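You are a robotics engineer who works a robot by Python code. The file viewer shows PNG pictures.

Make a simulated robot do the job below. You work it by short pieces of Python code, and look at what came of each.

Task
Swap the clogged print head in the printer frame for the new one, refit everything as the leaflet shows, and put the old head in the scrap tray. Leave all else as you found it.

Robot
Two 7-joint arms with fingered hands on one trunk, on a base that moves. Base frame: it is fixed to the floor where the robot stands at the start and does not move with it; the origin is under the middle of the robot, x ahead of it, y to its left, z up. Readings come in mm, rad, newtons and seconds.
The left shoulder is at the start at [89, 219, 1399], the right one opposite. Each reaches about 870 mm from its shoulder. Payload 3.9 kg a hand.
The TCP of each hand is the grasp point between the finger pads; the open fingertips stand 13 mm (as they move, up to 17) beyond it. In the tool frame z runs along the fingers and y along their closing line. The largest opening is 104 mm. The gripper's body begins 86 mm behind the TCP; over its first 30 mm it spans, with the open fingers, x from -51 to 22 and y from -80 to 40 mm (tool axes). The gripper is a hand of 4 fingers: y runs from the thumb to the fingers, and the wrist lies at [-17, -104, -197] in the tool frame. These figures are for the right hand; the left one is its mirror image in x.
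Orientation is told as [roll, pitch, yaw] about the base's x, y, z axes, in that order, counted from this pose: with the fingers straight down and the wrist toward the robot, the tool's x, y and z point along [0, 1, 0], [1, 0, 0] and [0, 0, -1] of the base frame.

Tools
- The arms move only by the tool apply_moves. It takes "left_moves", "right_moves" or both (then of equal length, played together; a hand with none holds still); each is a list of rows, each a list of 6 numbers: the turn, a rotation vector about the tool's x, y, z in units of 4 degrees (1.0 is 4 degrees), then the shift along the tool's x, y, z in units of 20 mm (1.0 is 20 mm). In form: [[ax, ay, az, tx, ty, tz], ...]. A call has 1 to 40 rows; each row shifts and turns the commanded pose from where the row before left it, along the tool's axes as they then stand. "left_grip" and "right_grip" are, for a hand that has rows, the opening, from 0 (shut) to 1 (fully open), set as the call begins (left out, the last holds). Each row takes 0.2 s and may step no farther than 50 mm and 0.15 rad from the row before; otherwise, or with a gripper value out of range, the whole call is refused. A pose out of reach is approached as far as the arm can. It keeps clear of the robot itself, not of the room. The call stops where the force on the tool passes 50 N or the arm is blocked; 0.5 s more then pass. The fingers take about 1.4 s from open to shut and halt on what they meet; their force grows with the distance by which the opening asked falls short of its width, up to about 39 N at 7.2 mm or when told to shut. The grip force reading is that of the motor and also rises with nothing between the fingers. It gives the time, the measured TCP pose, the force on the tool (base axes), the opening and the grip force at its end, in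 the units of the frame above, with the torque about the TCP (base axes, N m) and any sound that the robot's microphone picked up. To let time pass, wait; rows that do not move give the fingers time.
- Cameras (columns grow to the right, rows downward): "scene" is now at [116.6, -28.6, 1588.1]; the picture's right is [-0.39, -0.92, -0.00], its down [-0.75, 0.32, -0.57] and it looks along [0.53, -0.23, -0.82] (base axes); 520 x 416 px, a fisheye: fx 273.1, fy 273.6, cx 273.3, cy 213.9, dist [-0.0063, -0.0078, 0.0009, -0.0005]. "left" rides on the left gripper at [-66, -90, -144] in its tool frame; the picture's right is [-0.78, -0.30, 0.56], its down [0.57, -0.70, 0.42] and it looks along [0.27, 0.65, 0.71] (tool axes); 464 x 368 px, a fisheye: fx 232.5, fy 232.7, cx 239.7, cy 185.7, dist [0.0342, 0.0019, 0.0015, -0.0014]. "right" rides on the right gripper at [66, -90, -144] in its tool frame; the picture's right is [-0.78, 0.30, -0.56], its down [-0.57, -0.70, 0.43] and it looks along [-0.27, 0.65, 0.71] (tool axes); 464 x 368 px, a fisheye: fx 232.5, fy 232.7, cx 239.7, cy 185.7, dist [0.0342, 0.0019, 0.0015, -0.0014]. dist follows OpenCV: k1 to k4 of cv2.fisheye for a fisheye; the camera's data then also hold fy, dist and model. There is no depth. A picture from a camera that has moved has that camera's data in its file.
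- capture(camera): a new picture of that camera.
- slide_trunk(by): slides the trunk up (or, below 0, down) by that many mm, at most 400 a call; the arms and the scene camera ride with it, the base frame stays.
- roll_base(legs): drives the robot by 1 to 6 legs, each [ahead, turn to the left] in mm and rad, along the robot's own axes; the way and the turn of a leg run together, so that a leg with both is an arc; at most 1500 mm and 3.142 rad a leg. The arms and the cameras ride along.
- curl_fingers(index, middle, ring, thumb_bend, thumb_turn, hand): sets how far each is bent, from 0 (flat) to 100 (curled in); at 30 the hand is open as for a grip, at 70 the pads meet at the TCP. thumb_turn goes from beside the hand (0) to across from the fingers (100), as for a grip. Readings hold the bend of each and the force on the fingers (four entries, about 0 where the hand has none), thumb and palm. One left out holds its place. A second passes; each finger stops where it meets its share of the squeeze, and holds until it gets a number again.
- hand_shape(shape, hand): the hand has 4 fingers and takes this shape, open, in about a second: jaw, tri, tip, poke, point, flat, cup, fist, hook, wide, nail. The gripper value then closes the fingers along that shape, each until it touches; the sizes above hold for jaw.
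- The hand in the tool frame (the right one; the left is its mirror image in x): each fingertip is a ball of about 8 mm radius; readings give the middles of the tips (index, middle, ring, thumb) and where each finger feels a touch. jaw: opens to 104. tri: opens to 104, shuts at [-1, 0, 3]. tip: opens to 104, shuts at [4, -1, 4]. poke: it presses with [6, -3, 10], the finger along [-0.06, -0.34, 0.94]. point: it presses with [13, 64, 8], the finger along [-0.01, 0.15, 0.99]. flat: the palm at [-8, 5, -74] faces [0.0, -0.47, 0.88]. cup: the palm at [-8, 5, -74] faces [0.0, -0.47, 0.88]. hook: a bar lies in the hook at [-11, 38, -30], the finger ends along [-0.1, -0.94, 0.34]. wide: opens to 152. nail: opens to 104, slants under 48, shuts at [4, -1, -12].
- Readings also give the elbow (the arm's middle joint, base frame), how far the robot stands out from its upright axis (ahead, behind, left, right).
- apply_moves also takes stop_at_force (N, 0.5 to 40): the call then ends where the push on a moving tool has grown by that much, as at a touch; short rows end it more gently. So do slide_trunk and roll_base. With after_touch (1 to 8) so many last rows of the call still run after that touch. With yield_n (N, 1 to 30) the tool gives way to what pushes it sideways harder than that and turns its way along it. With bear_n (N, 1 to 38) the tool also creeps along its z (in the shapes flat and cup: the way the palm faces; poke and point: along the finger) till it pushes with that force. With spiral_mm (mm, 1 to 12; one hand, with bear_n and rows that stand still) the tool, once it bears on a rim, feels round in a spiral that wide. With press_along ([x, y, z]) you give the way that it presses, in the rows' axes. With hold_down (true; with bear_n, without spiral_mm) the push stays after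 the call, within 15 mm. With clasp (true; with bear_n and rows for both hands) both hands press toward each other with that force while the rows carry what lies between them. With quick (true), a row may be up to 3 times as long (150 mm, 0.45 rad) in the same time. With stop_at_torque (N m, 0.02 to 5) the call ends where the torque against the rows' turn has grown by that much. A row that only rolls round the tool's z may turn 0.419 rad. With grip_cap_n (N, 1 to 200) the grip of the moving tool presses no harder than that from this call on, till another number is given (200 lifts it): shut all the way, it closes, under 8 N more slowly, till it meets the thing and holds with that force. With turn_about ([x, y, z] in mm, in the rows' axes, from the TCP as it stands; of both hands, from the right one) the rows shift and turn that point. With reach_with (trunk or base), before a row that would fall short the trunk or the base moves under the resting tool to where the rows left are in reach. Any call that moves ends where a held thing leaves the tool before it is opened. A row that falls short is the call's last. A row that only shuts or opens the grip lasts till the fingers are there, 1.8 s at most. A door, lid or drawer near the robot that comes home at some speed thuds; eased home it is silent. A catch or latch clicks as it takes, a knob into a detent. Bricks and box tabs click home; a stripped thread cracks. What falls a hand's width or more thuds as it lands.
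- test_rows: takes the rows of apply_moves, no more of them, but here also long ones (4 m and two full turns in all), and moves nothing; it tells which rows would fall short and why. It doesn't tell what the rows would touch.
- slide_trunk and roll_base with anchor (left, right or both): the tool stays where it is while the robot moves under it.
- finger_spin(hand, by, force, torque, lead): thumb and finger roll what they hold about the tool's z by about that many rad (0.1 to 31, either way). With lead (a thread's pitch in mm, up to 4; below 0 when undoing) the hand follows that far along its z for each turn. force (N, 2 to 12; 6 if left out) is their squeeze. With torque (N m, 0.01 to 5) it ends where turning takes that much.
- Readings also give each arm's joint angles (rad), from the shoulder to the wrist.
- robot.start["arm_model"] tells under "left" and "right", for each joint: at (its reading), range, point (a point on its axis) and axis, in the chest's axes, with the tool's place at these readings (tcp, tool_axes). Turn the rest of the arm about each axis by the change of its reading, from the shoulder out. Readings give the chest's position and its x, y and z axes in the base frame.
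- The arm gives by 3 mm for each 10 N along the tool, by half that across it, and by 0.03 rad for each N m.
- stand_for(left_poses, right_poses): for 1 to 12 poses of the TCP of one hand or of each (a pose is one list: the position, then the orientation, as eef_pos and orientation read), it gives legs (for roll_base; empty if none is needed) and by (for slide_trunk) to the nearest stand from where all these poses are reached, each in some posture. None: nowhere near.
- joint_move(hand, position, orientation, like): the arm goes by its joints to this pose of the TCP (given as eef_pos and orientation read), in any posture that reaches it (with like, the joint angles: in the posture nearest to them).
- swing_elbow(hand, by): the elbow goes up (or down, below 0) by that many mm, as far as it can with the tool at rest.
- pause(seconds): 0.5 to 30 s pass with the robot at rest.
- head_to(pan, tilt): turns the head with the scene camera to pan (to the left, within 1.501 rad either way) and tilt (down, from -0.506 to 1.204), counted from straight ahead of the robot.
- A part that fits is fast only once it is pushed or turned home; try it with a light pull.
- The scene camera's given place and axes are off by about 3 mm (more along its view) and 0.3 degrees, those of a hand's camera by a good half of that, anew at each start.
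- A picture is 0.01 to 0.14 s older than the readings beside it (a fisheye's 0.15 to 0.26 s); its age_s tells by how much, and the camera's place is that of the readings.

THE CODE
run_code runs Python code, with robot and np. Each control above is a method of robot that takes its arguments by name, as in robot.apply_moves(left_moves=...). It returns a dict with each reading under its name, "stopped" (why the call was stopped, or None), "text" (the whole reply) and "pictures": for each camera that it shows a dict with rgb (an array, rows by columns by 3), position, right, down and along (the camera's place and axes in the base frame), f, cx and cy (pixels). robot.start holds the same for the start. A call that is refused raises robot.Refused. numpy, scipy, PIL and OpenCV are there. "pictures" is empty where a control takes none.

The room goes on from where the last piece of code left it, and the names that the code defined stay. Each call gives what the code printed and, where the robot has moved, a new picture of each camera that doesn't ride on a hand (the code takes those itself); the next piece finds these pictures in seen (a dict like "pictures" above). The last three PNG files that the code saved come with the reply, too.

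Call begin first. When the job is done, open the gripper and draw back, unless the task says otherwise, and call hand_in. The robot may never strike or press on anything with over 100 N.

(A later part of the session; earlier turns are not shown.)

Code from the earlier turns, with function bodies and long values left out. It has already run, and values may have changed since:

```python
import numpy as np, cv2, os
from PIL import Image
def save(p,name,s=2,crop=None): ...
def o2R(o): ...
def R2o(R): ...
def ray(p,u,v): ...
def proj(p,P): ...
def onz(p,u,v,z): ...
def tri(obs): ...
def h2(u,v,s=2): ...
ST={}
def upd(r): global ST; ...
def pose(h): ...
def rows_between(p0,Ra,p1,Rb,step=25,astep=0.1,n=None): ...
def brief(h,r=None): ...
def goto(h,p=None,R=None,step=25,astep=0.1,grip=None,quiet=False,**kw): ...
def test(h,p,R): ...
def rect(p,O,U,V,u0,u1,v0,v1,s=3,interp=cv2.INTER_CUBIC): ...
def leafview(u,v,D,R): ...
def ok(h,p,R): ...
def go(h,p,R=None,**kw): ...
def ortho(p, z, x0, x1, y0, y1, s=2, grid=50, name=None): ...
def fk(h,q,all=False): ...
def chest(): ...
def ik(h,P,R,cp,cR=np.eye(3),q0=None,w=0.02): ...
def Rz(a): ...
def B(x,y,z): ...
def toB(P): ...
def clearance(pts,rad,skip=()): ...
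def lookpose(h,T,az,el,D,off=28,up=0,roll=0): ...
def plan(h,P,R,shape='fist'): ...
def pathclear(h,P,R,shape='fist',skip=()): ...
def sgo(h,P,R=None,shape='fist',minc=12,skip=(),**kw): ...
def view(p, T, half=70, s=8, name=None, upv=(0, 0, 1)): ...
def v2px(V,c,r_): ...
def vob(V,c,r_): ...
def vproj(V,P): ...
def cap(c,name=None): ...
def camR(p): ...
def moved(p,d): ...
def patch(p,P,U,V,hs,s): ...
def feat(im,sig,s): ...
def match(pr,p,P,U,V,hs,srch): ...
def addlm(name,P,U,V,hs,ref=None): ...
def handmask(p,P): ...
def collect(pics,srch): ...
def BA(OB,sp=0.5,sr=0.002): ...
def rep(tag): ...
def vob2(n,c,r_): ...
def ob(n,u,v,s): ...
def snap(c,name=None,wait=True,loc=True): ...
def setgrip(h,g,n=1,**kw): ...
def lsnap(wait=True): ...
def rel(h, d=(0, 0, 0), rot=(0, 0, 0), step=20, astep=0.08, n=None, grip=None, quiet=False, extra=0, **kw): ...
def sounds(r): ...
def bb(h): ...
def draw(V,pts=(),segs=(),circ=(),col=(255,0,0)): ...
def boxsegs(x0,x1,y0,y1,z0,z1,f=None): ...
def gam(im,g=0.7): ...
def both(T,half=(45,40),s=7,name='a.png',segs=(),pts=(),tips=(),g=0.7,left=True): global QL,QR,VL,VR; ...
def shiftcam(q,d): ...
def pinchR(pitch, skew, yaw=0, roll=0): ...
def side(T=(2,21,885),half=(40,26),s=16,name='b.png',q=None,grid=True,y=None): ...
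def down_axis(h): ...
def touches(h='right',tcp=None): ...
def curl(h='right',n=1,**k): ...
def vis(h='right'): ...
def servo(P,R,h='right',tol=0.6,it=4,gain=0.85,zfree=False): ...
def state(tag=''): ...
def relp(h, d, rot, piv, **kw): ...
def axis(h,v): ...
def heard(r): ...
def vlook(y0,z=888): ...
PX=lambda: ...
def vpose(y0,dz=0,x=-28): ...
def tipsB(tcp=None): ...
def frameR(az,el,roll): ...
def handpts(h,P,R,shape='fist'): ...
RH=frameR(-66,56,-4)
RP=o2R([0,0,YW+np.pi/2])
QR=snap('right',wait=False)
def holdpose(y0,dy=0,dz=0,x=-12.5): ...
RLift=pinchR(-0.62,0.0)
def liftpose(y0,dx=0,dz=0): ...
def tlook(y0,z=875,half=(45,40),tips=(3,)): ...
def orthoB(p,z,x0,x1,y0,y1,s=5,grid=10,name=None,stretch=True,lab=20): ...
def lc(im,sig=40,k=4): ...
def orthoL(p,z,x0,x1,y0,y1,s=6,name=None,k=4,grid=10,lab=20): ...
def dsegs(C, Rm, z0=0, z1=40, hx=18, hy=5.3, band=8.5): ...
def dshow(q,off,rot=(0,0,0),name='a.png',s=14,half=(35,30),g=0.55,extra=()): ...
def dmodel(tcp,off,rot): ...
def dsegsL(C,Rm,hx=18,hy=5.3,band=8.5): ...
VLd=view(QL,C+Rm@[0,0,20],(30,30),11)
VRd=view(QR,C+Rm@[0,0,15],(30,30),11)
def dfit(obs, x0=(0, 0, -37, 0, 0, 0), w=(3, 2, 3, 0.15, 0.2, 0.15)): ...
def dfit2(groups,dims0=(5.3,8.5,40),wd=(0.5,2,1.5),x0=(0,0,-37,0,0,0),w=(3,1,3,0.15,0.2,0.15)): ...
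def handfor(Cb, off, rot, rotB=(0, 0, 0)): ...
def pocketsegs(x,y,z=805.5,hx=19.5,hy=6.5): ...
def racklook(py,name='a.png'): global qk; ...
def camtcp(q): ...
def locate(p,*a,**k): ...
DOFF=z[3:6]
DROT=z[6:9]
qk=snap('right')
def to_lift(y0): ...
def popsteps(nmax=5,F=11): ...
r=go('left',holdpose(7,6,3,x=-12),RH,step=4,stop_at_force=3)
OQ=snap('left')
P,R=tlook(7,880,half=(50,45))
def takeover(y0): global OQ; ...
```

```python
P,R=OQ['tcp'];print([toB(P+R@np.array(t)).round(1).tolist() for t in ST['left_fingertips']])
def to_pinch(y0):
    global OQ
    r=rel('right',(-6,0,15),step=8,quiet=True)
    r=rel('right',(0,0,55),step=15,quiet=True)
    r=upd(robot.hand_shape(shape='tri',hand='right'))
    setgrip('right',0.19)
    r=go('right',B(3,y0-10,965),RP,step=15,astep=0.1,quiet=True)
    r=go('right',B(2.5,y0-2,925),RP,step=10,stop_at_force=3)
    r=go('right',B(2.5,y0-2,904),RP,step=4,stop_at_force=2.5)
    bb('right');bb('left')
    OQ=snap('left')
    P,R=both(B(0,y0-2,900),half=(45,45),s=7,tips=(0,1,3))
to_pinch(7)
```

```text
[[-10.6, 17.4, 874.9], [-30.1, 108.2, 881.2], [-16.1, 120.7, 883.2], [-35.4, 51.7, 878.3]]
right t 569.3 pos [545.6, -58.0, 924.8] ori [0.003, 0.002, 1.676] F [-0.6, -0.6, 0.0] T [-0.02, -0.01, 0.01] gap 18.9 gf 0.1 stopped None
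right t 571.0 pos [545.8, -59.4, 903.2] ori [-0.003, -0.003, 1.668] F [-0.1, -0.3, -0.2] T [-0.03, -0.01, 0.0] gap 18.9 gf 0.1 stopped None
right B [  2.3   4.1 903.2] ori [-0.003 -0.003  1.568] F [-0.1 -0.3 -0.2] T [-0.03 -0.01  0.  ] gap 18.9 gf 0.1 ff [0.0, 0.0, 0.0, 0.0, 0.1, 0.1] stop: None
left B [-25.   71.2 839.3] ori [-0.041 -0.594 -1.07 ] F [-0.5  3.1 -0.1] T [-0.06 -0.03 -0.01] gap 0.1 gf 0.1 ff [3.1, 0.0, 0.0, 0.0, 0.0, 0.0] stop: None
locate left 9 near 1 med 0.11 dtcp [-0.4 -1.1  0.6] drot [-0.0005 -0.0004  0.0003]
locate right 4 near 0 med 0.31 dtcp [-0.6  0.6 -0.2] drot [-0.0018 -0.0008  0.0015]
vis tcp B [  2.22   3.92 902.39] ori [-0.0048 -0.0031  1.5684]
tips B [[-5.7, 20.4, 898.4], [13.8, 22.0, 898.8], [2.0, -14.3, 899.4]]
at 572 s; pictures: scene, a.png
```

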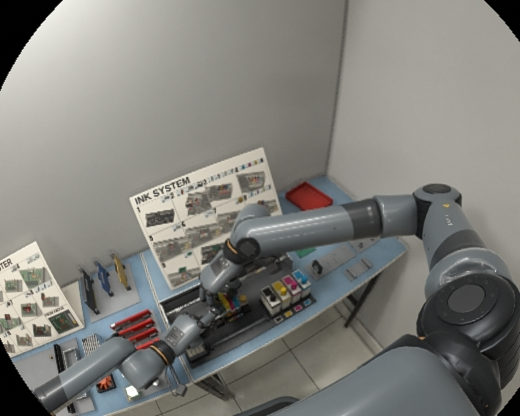

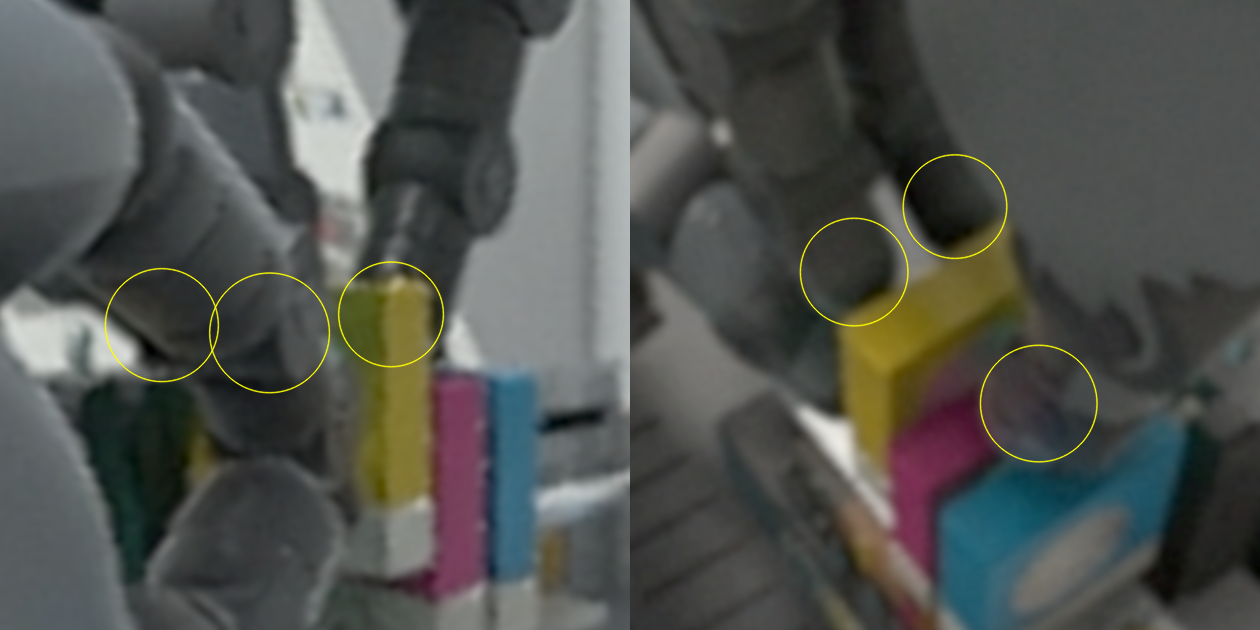

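```python
def pinch_lift(y0,dy=0.8):
    global OQ,VLd,VRd
    r=rel('right',(0,dy,0),n=1,quiet=True)
    r=setgrip('right',0.0,n=3,grip_cap_n=10)
    state()
    ff=ST['right_finger forces'];assert ff[4]>6 and ff[0]>1.5 and ff[1]>1.5 and ST['right_finger_gap']>4
    r=rel('left',(-6,16,0),n=5,quiet=True)
    r=go('left',holdpose(21,30,12,x=-25),RH,step=8,quiet=True)
    r=rel('right',(0,1.5,14),n=6,stop_at_force=4)
    r=rel('right',(0,0,28),n=8,stop_at_force=4)
    state()
    inhand()
def inhand(off=(-1,-1,-38),rot=(0,0,0)):
    global OQ,QL,QR,VLd,VRd
    QL=OQ=snap('left');QR=snap('right',wait=False)
    C,Rm=dmodel(QR['tcp'],off,rot)
    VLd=view(QL,C+Rm@[0,0,20],(30,30),11);VRd=view(QR,C+Rm@[0,0,15],(30,30),11)
    a=gam(VLd['im'],0.7);b=gam(VRd['im'],0.6)
    Image.fromarray(np.hstack([a,b])).save('a.png')
    VLd['im']=a.copy();VRd['im']=b.copy()
    draw(VLd,segs=dsegsL(C,Rm,hy=4.6,band=9));draw(VRd,segs=dsegs(C,Rm,hy=4.6,band=9))
    Image.fromarray(np.hstack([VLd['im'],VRd['im']])).save('b.png')
pinch_lift(7)
```

```text
right B [  1.2   5.9 903.5] ori [-0.006 -0.006  1.569] F [1.3 1.4 4.2] T [ 0.04 -0.02  0.04] gap 3.0 gf 10.1 ff [0.0, 5.1, 0.1, 0.0, 5.2, 0.0] stop: None
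      touch [None, [14.9, 11.5, 892.0], None, [3.1, 2.3, 894.7]] tips [7.1, 8.3, 3.4] [0.4, -5.3, 0.7] [70.0, 69.0, 100.0, 72.0, 100.0]
Traceback (most recent call last):
  File "code131", line 23, in <module>
    pinch_lift(7)
    ~~~~~~~~~~^^^
  File "code131", line 6, in pinch_lift
    ff=ST['right_finger forces'];assert ff[4]>6 and ff[0]>1.5 and ff[1]>1.5 and ST['right_finger_gap']>4
                                        ^^^^^^^^^^^^^^^^^^^^^^^^^^^^^^^^^^^^^^^^^^^^^^^^^^^^^^^^^^^^^^^^
AssertionError
at 575 s; pictures: scene
```

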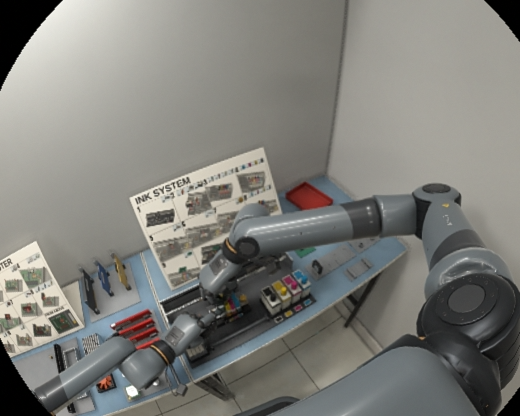

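```python
bb('left');print(touches('left'),ST['right_fingertips']);print(heard(r))
OQ=snap('left')
P,R=both(B(0,5,885),half=(45,45),s=7,tips=(0,1,3))
```

```text
left B [-24.8  70.8 839.5] ori [-0.043 -0.594 -1.068] F [0.6 2.8 0.3] T [-0.1  -0.02  0.05] gap 0.2 gf 0.0 ff [3.4, 0.1, 0.0, 0.1, 0.0, 0.1] stop: None
[[-12.1, 8.9, 874.6], None, None, None] [[7.1, 8.3, 3.4], [-11.3, 7.6, 4.2], [-29.7, -6.1, -60.0], [0.4, -5.3, 0.7]]
[]
locate left 8 near 0 med 0.09 dtcp [-0.1 -1.   0.8] drot [ 0.0012 -0.0001 -0.0019]
locate right 7 near 0 med 0.21 dtcp [-1.2  1.3 -0.1] drot [0.0024 0.0003 0.0012]
vis tcp B [  2.38   6.13 905.22] ori [-0.0051 -0.0081  1.5702]
tips B [[-4.6, 12.9, 902.3], [13.4, 15.6, 901.0], [2.0, 0.8, 904.5]]
at 576 s; pictures: scene, a.png
```

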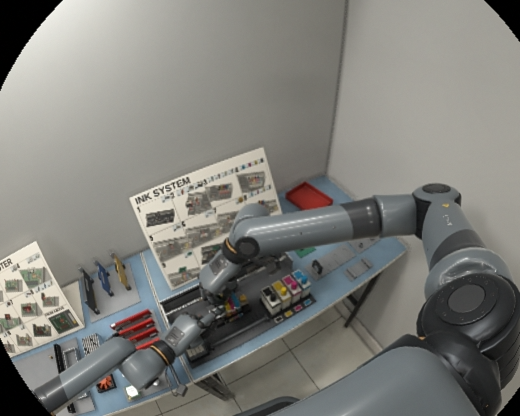

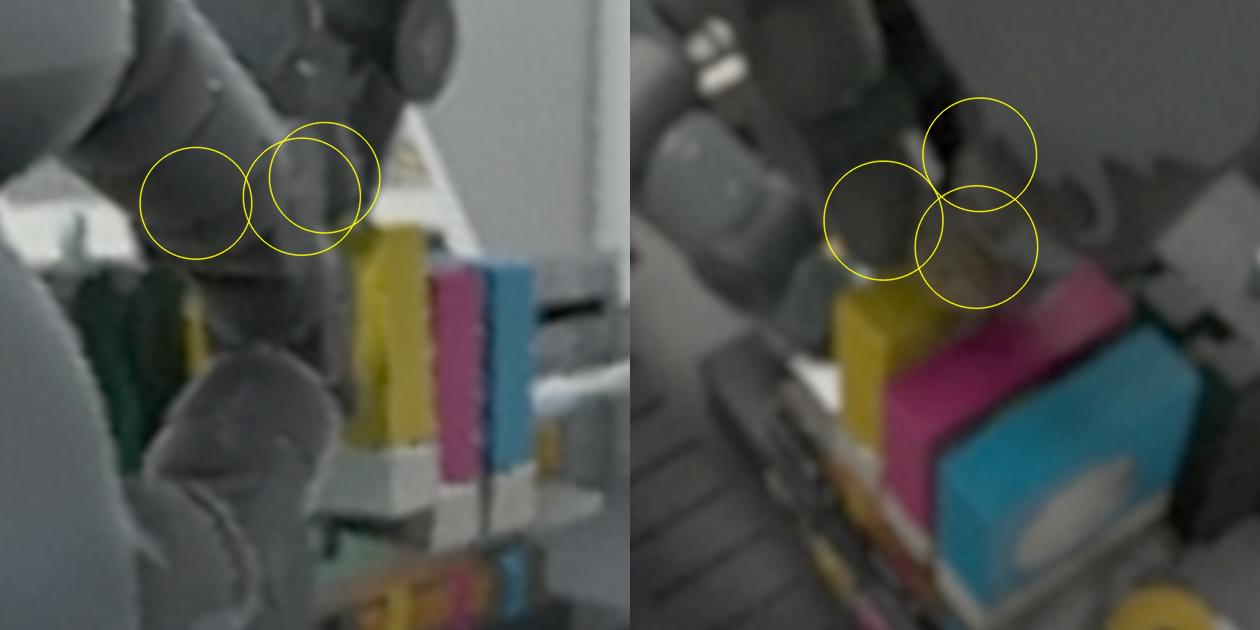

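```python
setgrip('right',0.2,n=2)
r=rel('right',(0,0,25),n=5)
r=rel('right',(0,-8,35),n=3,quiet=True)
y0=7
r=go('right',liftpose(y0,-8,90),RLift,step=20,astep=0.12,quiet=True)
r=upd(robot.hand_shape(shape='jaw',hand='right'))
setgrip('right',0.8,n=2,grip_cap_n=30)
r=go('right',liftpose(y0-1,-8,25),RLift,step=15,quiet=True)
r=go('right',liftpose(y0-1,-4,3),RLift,step=6,stop_at_force=3)
state();bb('left')
OQ=snap('left')
P,R=tlook(7,875,half=(50,45))
```

```text
right B [  2.9   4.7 930.7] ori [-0.004 -0.006  1.566] F [ 0.8 -0.1  0.4] T [ 0.01 -0.02  0.04] gap 22.0 gf 0.0 ff [0.0, 0.0, 0.0, 0.1, 0.0, 0.0] stop: None
   >> right joints allow a turn about the tool's z of: [2.618, -2.967]
right t 588.9 pos [550.3, -57.2, 892.8] ori [-0.007, -0.626, 0.103] F [0.0, -0.6, 0.5] T [0.0, 0.01, 0.01] gap 83.3 gf 0.1 stopped None
right B [  6.9   6.3 893. ] ori [-0.007 -0.626  0.003] F [-0.1 -0.4 -0.5] T [-0.   -0.04 -0.02] gap 83.3 gf 0.0 ff [0.1, 0.0, 0.1, 0.0, 0.0, 0.1] stop: None
      touch [[13.1, 12.1, 890.2], [19.2, -8.4, 886.1], None, [8.7, 3.3, 883.7]] tips [10.8, 48.5, 3.9] [-0.7, -51.5, 2.8] [38.0, 38.0, 38.0, 38.0, 98.0]
left B [-24.4  69.8 838.9] ori [-0.044 -0.594 -1.066] F [-0.2  1.2  1.6] T [-0.09  0.02  0.  ] gap 96.2 gf 0.1 ff [2.2, 0.0, 0.1, 0.0, 0.0, 0.0] stop: None
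locate left 13 near 1 med 0.13 dtcp [-0.8 -1.1  1.8] drot [-0.0004  0.0003  0.0001]
locate right 23 near 3 med 0.18 dtcp [-0.8 -0.6  0.4] drot [ 0.0012 -0.0007 -0.0063]
vis tcp B [  7.07   6.2  894.76] ori [-0.0048 -0.625  -0.0022]
tips B [[-33.1, 5.6, 862.4]]
at 590 s; pictures: scene, a.png
```

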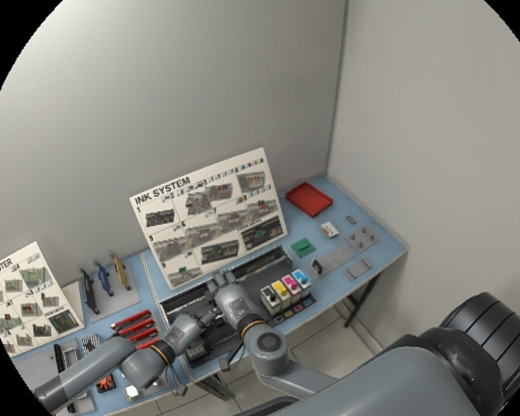

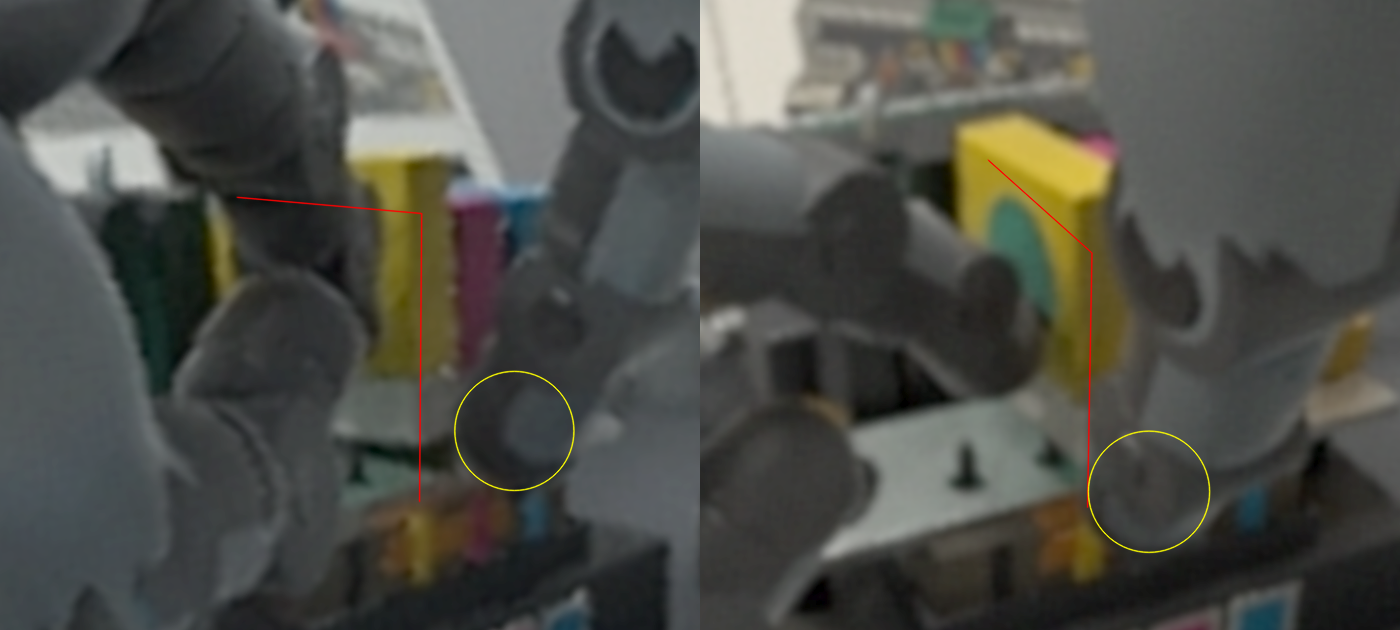

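```python
r=rel('right',(12,-0.5,-0.5),n=8,stop_at_force=2)
r=rel('right',(0,0,0),n=1,extra=5,bear_n=3,press_along=axis('right',(1,0,0)))
state()
assert ST['right_finger forces'][4]>1.5
r=rel('left',(0,9,1),n=4)
r=rel('right',(0,1.5,6),n=4,extra=1)
state()
OQ=snap('left')
P,R=tlook(7,880,half=(50,45))
```

```text
right B [ 18.7   4.9 892.5] ori [-0.007 -0.624  0.005] F [-2.5  0.2  0.8] T [0.02 0.07 0.  ] gap 82.5 gf 0.0 ff [0.0, 0.0, 0.0, 0.0, 1.5, 0.0] stop: None
   >> right joints allow a turn about the tool's z of: [0.698, -2.443]
right B [ 18.4   4.9 892.5] ori [-0.007 -0.624  0.003] F [-3.   0.9 -0.2] T [-0.01  0.1  -0.01] gap 82.2 gf 0.1 ff [0.0, 0.1, 0.0, 0.0, 3.1, 0.1] stop: None
   >> right joints allow a turn about the tool's z of: [0.698, -2.443]
right B [ 18.3   4.8 892.5] ori [-0.005 -0.62   0.003] F [-4.4 -0.2  0.1] T [-0.01  0.13 -0.07] gap 82.6 gf 0.1 ff [0.0, 0.0, 0.0, 0.1, 3.3, 0.1] stop: None
      touch [None, None, None, [-14.6, 4.8, 861.1]] tips [10.8, 48.5, 3.9] [-0.4, -50.8, 3.7] [38.0, 38.0, 38.0, 39.0, 98.0]
left B [-26.1  78.5 840.7] ori [-0.039 -0.588 -1.068] F [-0.1  0.5  0. ] T [0.   0.01 0.03] gap 0.0 gf 0.1 ff [0.0, 0.0, 0.0, 0.1, 0.0, 0.0] stop: None
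   >> left joints allow a turn about the tool's z of: [1.222, -1.047]
right B [ 18.1   5.1 898.6] ori [-0.005 -0.62   0.003] F [-3.6 -0.2 -1.3] T [0.02 0.08 0.  ] gap 83.9 gf 0.1 ff [0.1, 0.0, 0.0, 0.0, 3.9, 0.0] stop: None
   >> right joints allow a turn about the tool's z of: [0.698, -2.443]
right B [ 18.1   5.1 898.8] ori [-0.005 -0.62   0.003] F [-4.5  0.4 -1. ] T [-0.    0.06  0.03] gap 83.5 gf 0.1 ff [0.0, 0.0, 0.0, 0.0, 4.4, 0.0] stop: None
      touch [None, None, None, [-15.3, 5.6, 866.6]] tips [10.8, 48.5, 3.9] [-0.2, -51.3, 3.4] [38.0, 38.0, 38.0, 38.0, 98.0]
locate left 14 near 1 med 0.12 dtcp [-0.2 -1.   0.2] drot [0.0009 0.0007 0.0014]
locate right 28 near 4 med 0.15 dtcp [-0.9 -0.6  0.6] drot [ 0.0002 -0.0029 -0.0054]
vis tcp B [ 18.02   4.55 899.73] ori [-0.0067 -0.623  -0.0013]
tips B [[-21.7, 4.4, 867.0]]
at 598 s; pictures: scene, a.png
```

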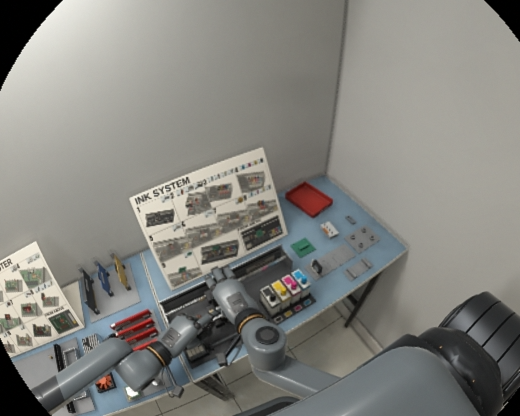

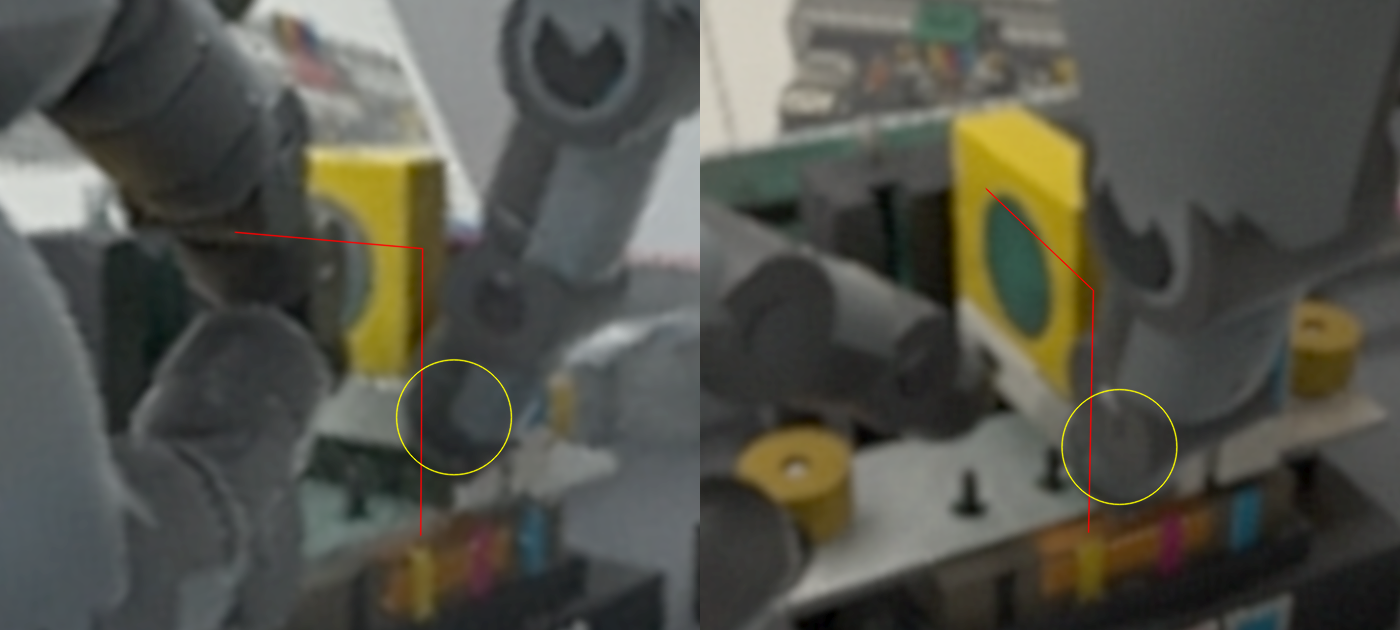

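```python
r=rel('right',(0,0.5,7.5),n=5,extra=1)
state()
r=go('left',holdpose(7,4,6,x=-12),RH,step=3,stop_at_force=3)
takeover(7)
```

```text
right B [ 17.2   5.9 906.8] ori [-0.005 -0.62   0.003] F [-4.3  0.6 -1.4] T [-0.01  0.13  0.  ] gap 83.2 gf 0.1 ff [0.1, 0.0, 0.0, 0.0, 4.6, 0.1] stop: None
   >> right joints allow a turn about the tool's z of: [0.698, -2.618]
right B [ 17.2   5.9 906.9] ori [-0.005 -0.62   0.003] F [-4.7  0.8 -0.7] T [0.01 0.09 0.01] gap 83.2 gf 0.1 ff [0.0, 0.0, 0.0, 0.0, 4.5, 0.1] stop: None
      touch [None, None, None, [-14.2, 6.2, 874.6]] tips [10.8, 48.5, 3.9] [-0.2, -51.3, 3.4] [38.0, 38.0, 38.0, 38.0, 99.0]
left t 600.9 pos [511.6, 9.6, 842.2] ori [-0.048, -0.595, -0.975] F [0.0, 0.2, 0.0] T [0.0, -0.01, -0.01] gap 0.0 gf 0.0 stopped None
left B [-25.1  71.2 841.5] ori [-0.05  -0.596 -1.074] F [-0.8  3.7 -1.1] T [-0.09  0.01 -0.01] gap 0.0 gf 0.0 ff [3.8, 0.0, 0.0, 0.0, 0.1, 0.1] stop: None
[-12.9, 9.3, 875.3]
right B [  8.5   6.3 908.4] ori [-0.005 -0.625  0.002] F [-0.1  0.2  0. ] T [ 0.01 -0.    0.  ] gap 81.4 gf 0.0 ff [0.0, 0.0, 0.1, 0.0, 0.1, 0.1] stop: None
      touch [None, None, None, [-21.5, 7.4, 876.9]] tips [10.8, 48.5, 3.9] [-0.3, -49.5, 3.2] [38.0, 38.0, 38.0, 39.0, 99.0]
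left B [-24.1  70.8 843.2] ori [-0.052 -0.595 -1.072] F [-0.9  2.1 -0.1] T [-0.05  0.    0.04] gap 95.9 gf 0.1 ff [3.2, 0.0, 0.1, 0.1, 0.1, 0.0] stop: None
locate left 9 near 0 med 0.11 dtcp [-0.2  0.4  0.6] drot [ 0.0016  0.0025 -0.0007]
left tip [-11.4  18.8 879.3] [-13.4, 8.6, 877.5]
locate right 25 near 2 med 0.18 dtcp [-0.2 -0.5  0.9] drot [-0.0001 -0.0015 -0.0056]
vis tcp B [  7.97   6.23 908.96] ori [-0.0063 -0.6256 -0.0016]
tips B [[-30.3, 6.0, 877.4]]
at 611 s; pictures: scene, a.png
```

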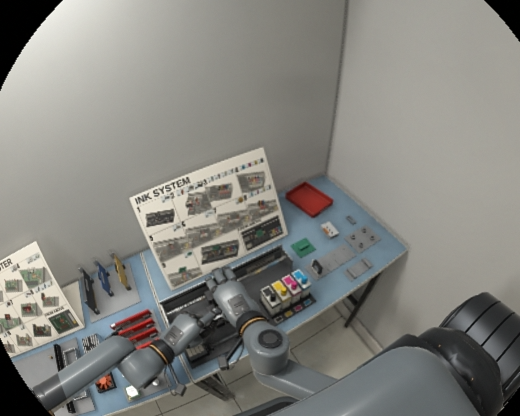

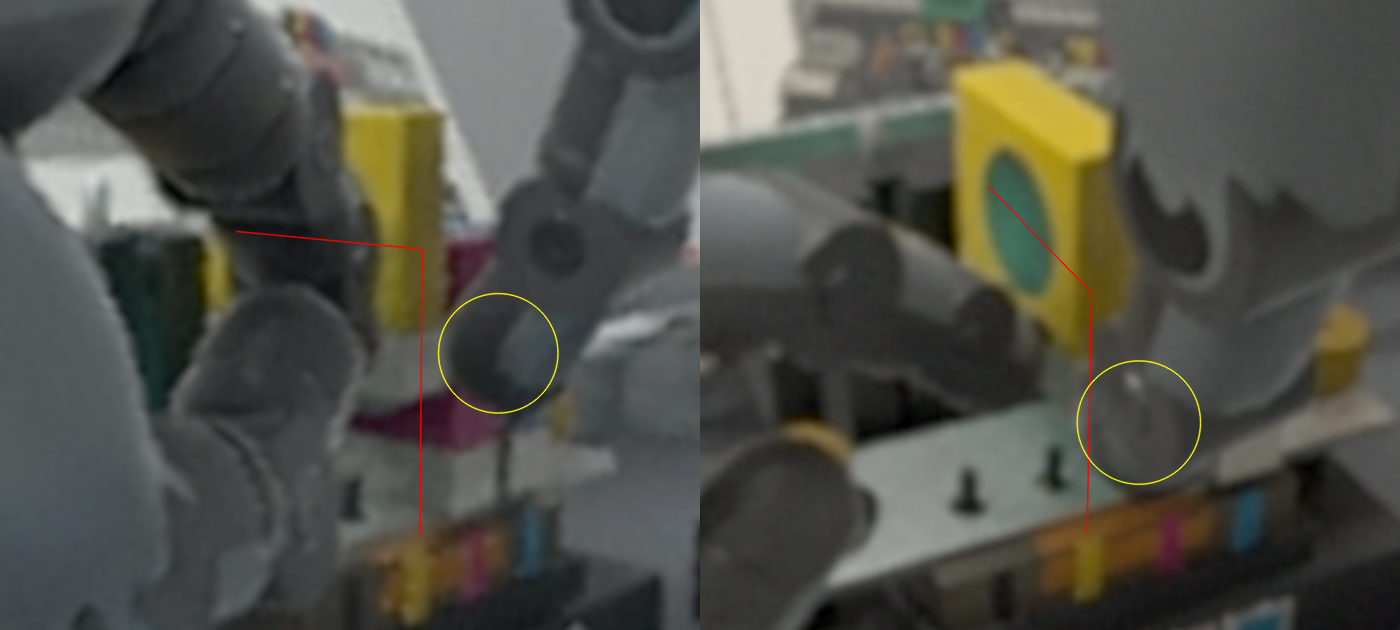

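```python
def to_pinch(y0,z=905.3):
    global OQ
    r=rel('right',(-6,0,15),step=8,quiet=True)
    r=rel('right',(0,0,55),step=15,quiet=True)
    r=upd(robot.hand_shape(shape='tri',hand='right'))
    setgrip('right',0.17)
    r=go('right',B(3,y0-10,965),RP,step=15,astep=0.1,quiet=True)
    r=go('right',B(2.5,y0-2,927),RP,step=10,stop_at_force=3)
    r=go('right',B(2.5,y0-2,z),RP,step=4,stop_at_force=2.5)
    bb('right');bb('left')
    OQ=snap('left')
    P,R=both(B(0,y0-2,900),half=(45,45),s=7,tips=(0,1,3))
to_pinch(7)
```

```text
right t 622.4 pos [545.8, -58.2, 924.4] ori [0.004, 0.002, 1.666] F [0.2, 0.3, -0.7] T [0.0, 0.01, 0.01] gap 17.1 gf 0.2 stopped None
right t 623.7 pos [543.8, -59.6, 907.5] ori [-0.003, -0.001, 1.675] F [0.4, 0.7, -0.4] T [0.02, 0.02, 0.02] gap 17.1 gf 0.1 stopped None
right B [  0.3   4.1 907.5] ori [-0.003 -0.001  1.575] F [ 0.5  0.7 -0.4] T [0.02 0.02 0.02] gap 17.1 gf 0.1 ff [0.0, 0.0, 0.0, 0.0, 0.0, 0.1] stop: None
left B [-24.3  70.2 843.2] ori [-0.052 -0.597 -1.07 ] F [1.2 2.4 0.6] T [-0.1   0.    0.06] gap 0.0 gf 0.1 ff [3.3, 0.0, 0.0, 0.1, 0.0, 0.1] stop: None
locate left 7 near 1 med 0.03 dtcp [ 0.  -0.8  0.3] drot [0.0017 0.002  0.0033]
locate right 6 near 0 med 0.24 dtcp [-0.4  0.3 -0.3] drot [ 0.0036  0.0004 -0.0021]
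vis tcp B [  1.13   6.06 907.38] ori [-0.004  -0.0021  1.5713]
tips B [[-7.8, 22.3, 903.5], [12.2, 21.7, 904.4], [1.0, -10.7, 904.8]]
at 625 s; pictures: scene, a.png
```

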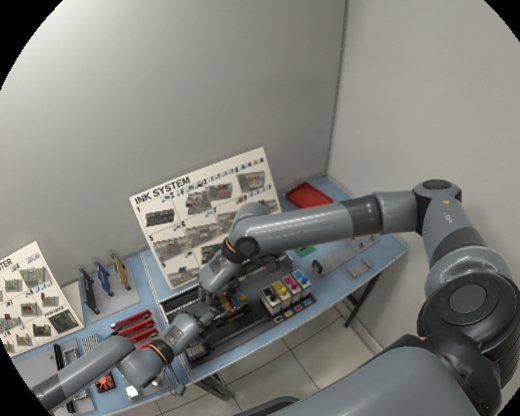

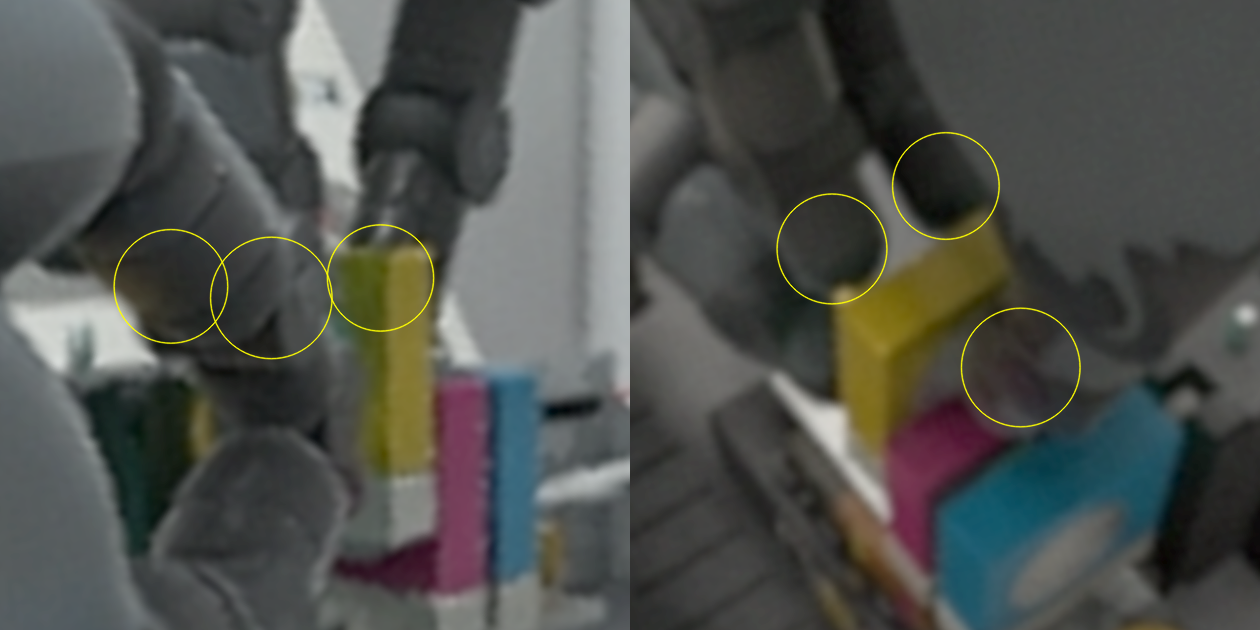

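```python
r=rel('right',(1,-0.5,-2.5),n=2,extra=1)
P,R=vis();print(toB(P).round(1))
if 903.8<P[2]<906.3:
    pinch_lift(7,dy=0)
```

```text
right B [  2.    4.2 903.9] ori [-0.004  0.     1.572] F [ 1.1 -0.   0.9] T [ 0.02  0.02 -0.01] gap 17.6 gf 0.1 ff [0.0, 0.1, 0.0, 0.0, 0.0, 0.0] stop: None
   >> right joints allow a turn about the tool's z of: [2.793, -2.967]
[  2.5   4.1 904.2]
right B [  2.5   4.9 903.9] ori [-0.002 -0.001  1.573] F [ 0.4  0.2 -0.9] T [0.01 0.01 0.01] gap 8.4 gf 9.5 ff [4.8, 5.0, 0.0, 0.1, 8.2, 0.0] stop: None
      touch [[-4.6, 9.7, 900.0], [15.1, 10.5, 899.8], None, [3.1, -0.7, 900.8]] tips [7.4, 11.0, 4.3] [0.8, -12.2, 3.0] [68.0, 67.0, 100.0, 67.0, 100.0]
right B [  3.6   5.  918.6] ori [-0.004 -0.001  1.571] F [-0.1 -0.2  0.6] T [-0.01  0.    0.02] gap 7.7 gf 10.1 ff [5.3, 4.1, 0.0, 0.1, 9.4, 0.0] stop: None
   >> right joints allow a turn about the tool's z of: [2.443, -2.967]
right B [  2.8   5.8 945.9] ori [-0.006  0.     1.575] F [ 0.8 -0.3 -0.2] T [-0.01  0.02 -0.02] gap 7.3 gf 9.5 ff [4.7, 4.4, 0.0, 0.0, 9.1, 0.0] stop: None
   >> right joints allow a turn about the tool's z of: [2.269, -2.967]
right B [  3.    5.5 945.8] ori [-0.003  0.     1.572] F [0.2 0.5 0.4] T [-0.    0.05  0.02] gap 7.3 gf 10.1 ff [4.7, 4.4, 0.0, 0.0, 9.2, 0.0] stop: None
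      touch [[-4.9, 11.1, 942.1], [14.2, 11.5, 941.5], None, [3.6, -0.6, 943.9]] tips [7.4, 11.0, 4.3] [0.9, -12.0, 2.9] [68.0, 67.0, 100.0, 67.0, 100.0]
locate left 8 near 0 med 0.09 dtcp [ 0.4 -0.6  0.6] drot [ 0.0008 -0.0014  0.0002]
locate right 7 near 0 med 0.2 dtcp [-0.1  0.5 -0.2] drot [ 0.0021 -0.0007 -0.0014]
at 636 s; pictures: scene, a.png, b.png
```

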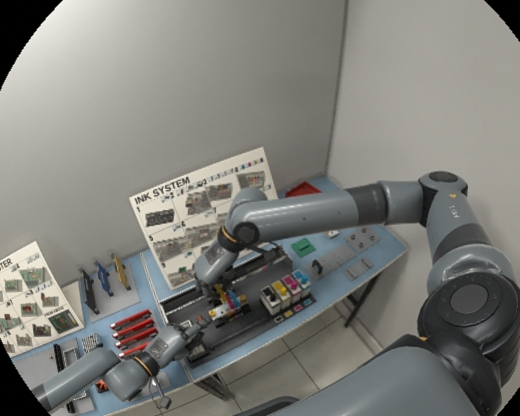

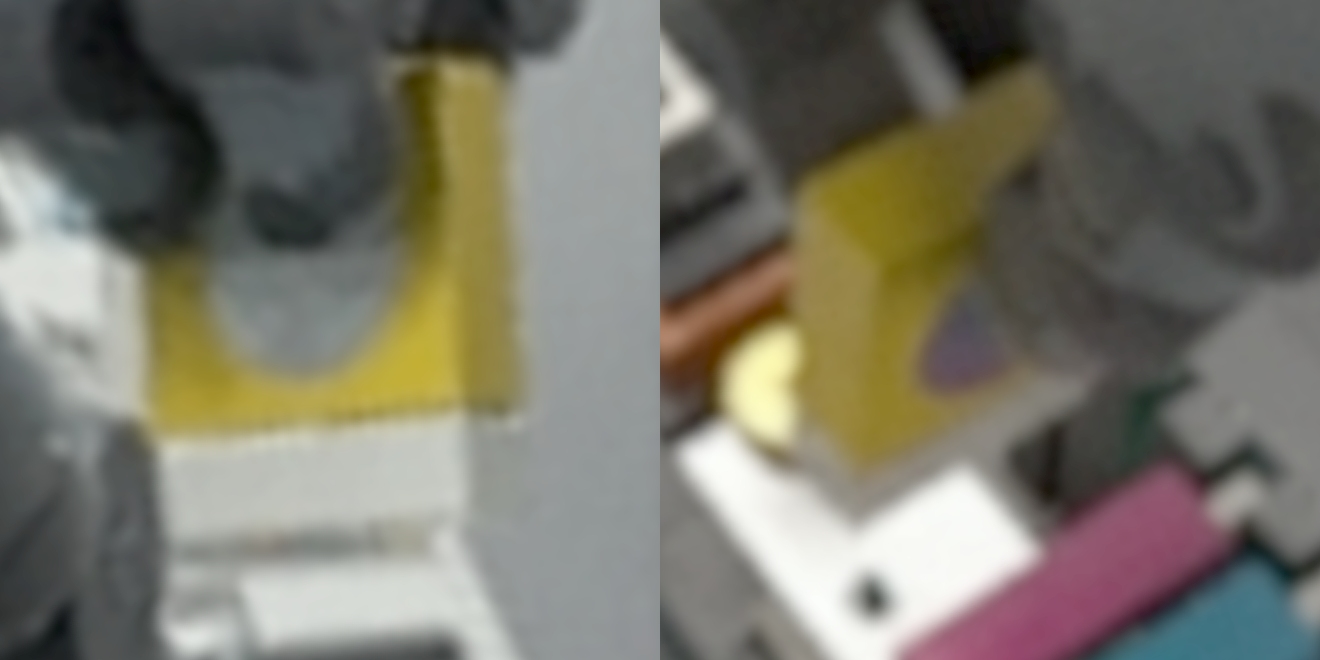

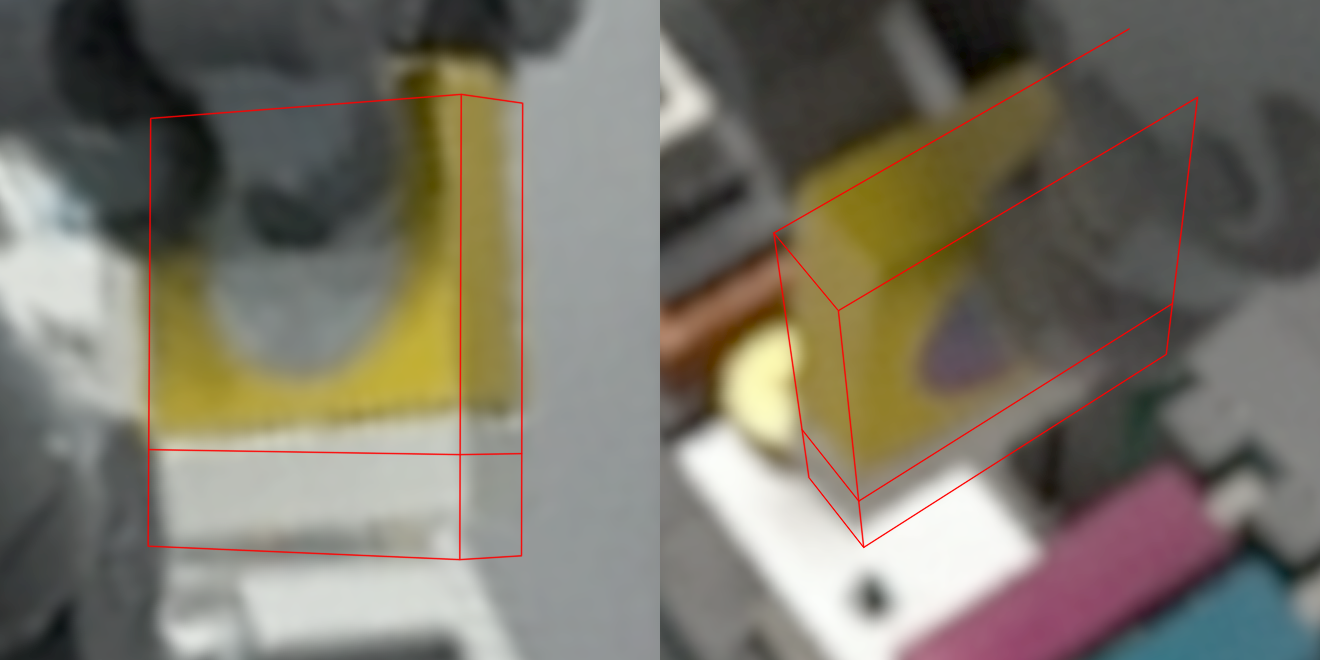

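```python
def fitfrom(L,Rr,x0=(-1,-1,-37,0,0.08,0)):
    global DOFF,DROT
    names={'tFL':(-18,5.3,40),'tFR':(-18,-5.3,40),'bFL':(-18,5.3,8.5),'bFR':(-18,-5.3,8.5),'bBL':(18,5.3,8.5),'tBL':(18,5.3,40),'oFL':(-18,5.3,0),'oFR':(-18,-5.3,0),'oBL':(18,5.3,0),'bBR':(18,-5.3,8.5),'tBR':(18,-5.3,40)}
    obs=[];t=QR['tcp']
    for V,D in((VLd,L),(VRd,Rr)):
        for k,px in D.items(): obs.append((V,t,px)+tuple(names[n] for n in k.split('-')))
    z=dfit2([obs],dims0=(4.6,9,40),wd=(0.3,0.7,0.7),x0=x0,w=(3,1,4,0.1,0.2,0.1));DOFF=z[3:6];DROT=z[6:9]
fitfrom({'tFL':(440,62),'tFR':(503,62),'bFL':(467,408),'bFR':(525,412),'bBL':(152,440),'oFL':(470,515)},
        {'tFL':(140,185),'tFR':(220,265),'bFR':(203,478),'bFL':(142,415),'tFL-tBL':(370,62),'bFR-bBR':(375,370)})
def to_rack(py):
    r=go('right',B(2,toB(pose('right')[0])[1],1000),RP,step=18,quiet=True)
    r=go('right',B(-8,py,1000),RP,step=28,quiet=True)
    P,R=handfor((-8.3,py-1.6,830),DOFF,DROT);r=go('right',P,R,step=20,quiet=True)
    P,R=handfor((-8.3,py-1.6,813),DOFF,DROT);r=go('right',P,R,step=8,stop_at_force=3)
    racklook(py)
to_rack(-327.7)
```

```text
dims [ 4.64  9.13 40.06]
[[ -1.801  -0.976 -35.769  -0.006   0.091   0.043]]
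res [-0.1 -0.8 -0.6  0.1 -0.2  0.  -0.2 -0.4 -0.7  0.2  0.3 -0.1  0.1  0.6 -0.7  0.2  0.   0.4 -0.  -0.2 -0.3 -0.4]
right t 643.4 pos [567.5, -390.3, 848.2] ori [-0.093, -0.005, 1.624] F [0.1, -0.6, -0.9] T [0.0, -0.01, -0.03] gap 7.2 gf 10.8 stopped None
locate right 28 near 3 med 0.18 dtcp [-1.6  1.5  0.4] drot [ 0.0017 -0.0008 -0.0056]
damper bottom vis [  -8.6 -326.6  813.1] rot [ 0.001 -0.005 -0.008]
at 644 s; pictures: scene, a.png, b.png
```

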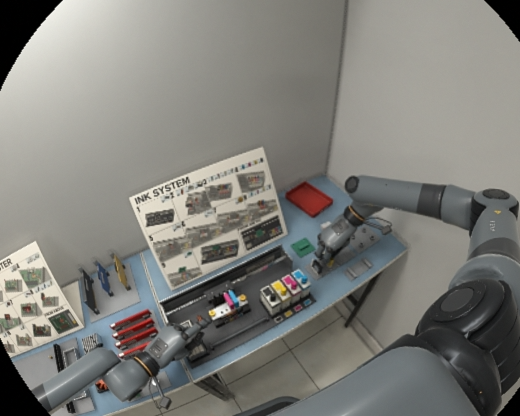

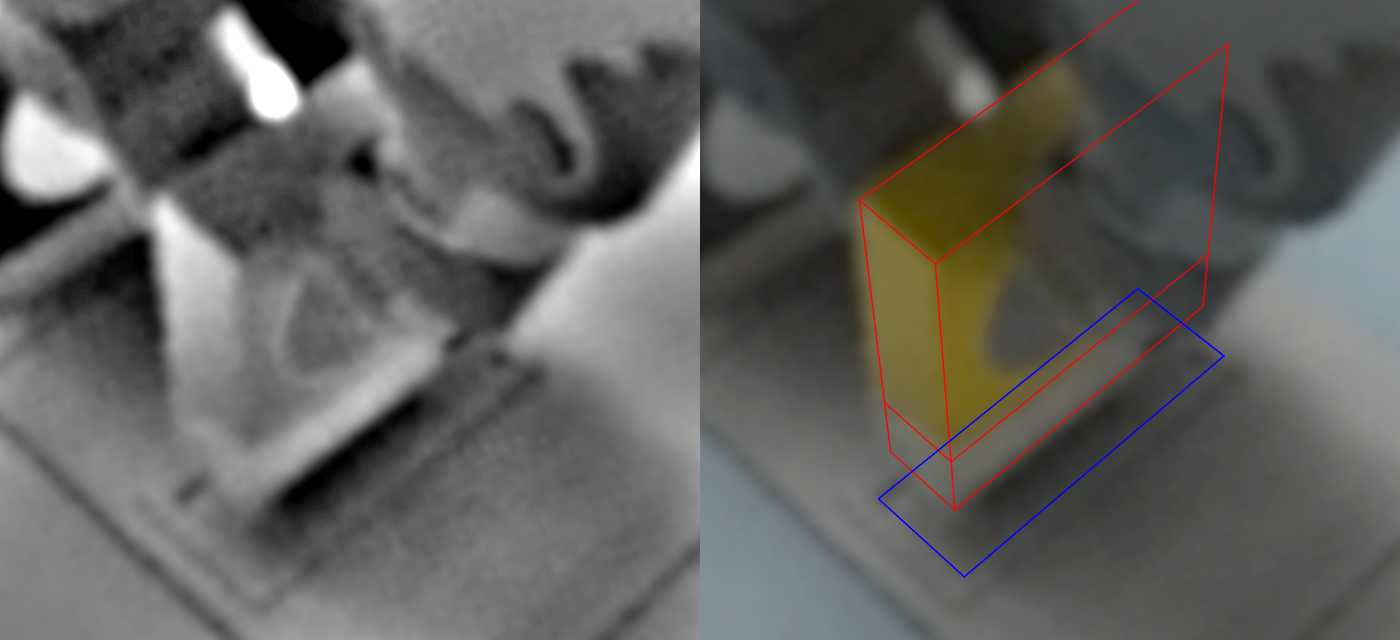

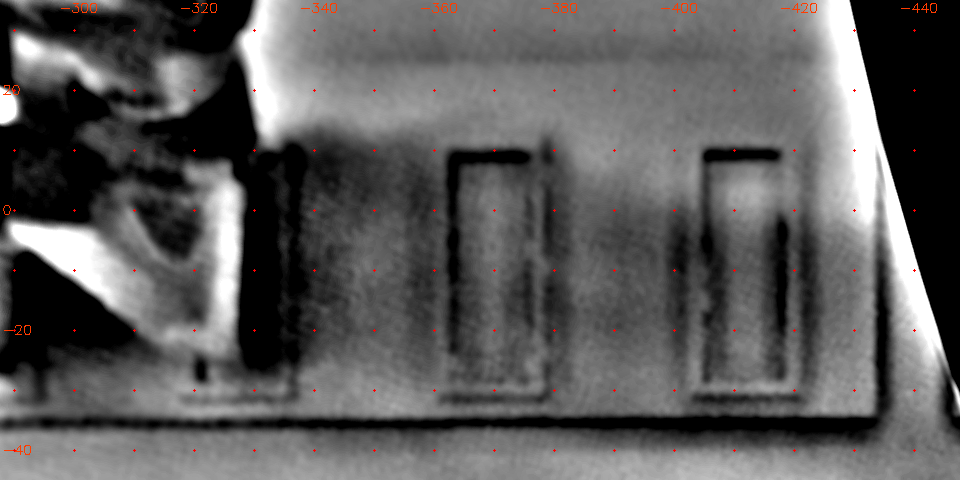

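```python
def dbot():
    q=snap('right',loc=False) if False else None
    upd(robot.pause(seconds=0.5));q=locate(cap('right'),verbose=False)
    C,Rm=dmodel(q['tcp'],DOFF,DROT);return toB(C)
def rack_down(py,px=-9.5):
    c=dbot();print(c.round(1))
    rel('right',(0.8*(px-c[0]),0.8*(py-c[1]),809.5-c[2]),n=3,extra=1,quiet=True)
    c=dbot();print(c.round(1))
    if max(abs(px-c[0]),abs(py-c[1]))>0.7:
        rel('right',(0.7*(px-c[0]),0.7*(py-c[1]),0),n=1,extra=1,quiet=True)
    r=rel('right',(0,0,-9),n=9,stop_at_force=2,quiet=True)
    r=upd(robot.apply_moves(right_moves=[[0]*6]*4,bear_n=2.5,press_along=axis('right',(0,0,-1))))
    bb('right');racklook(py)
    return toB(dmodel(qk['tcp'],DOFF,DROT)[0])
c=rack_down(-327.5)
```

```text
[  -8.6 -326.6  813.2]
[  -9.3 -327.7  810. ]
right B [ -10.3 -327.4  840.8] ori [-0.093 -0.005  1.524] F [-0.5 -0.2  2.3] T [0.02 0.01 0.02] gap 7.5 gf 9.6 ff [5.3, 4.5, 0.1, 0.0, 9.7, 0.0] stop: None
locate right 27 near 2 med 0.24 dtcp [-0.9  1.7  0.9] drot [ 0.0019  0.0003 -0.0035]
damper bottom vis [  -9.9 -327.   806.8] rot [ 0.001 -0.004 -0.007]
at 649 s; pictures: scene, a.png, b.png
```

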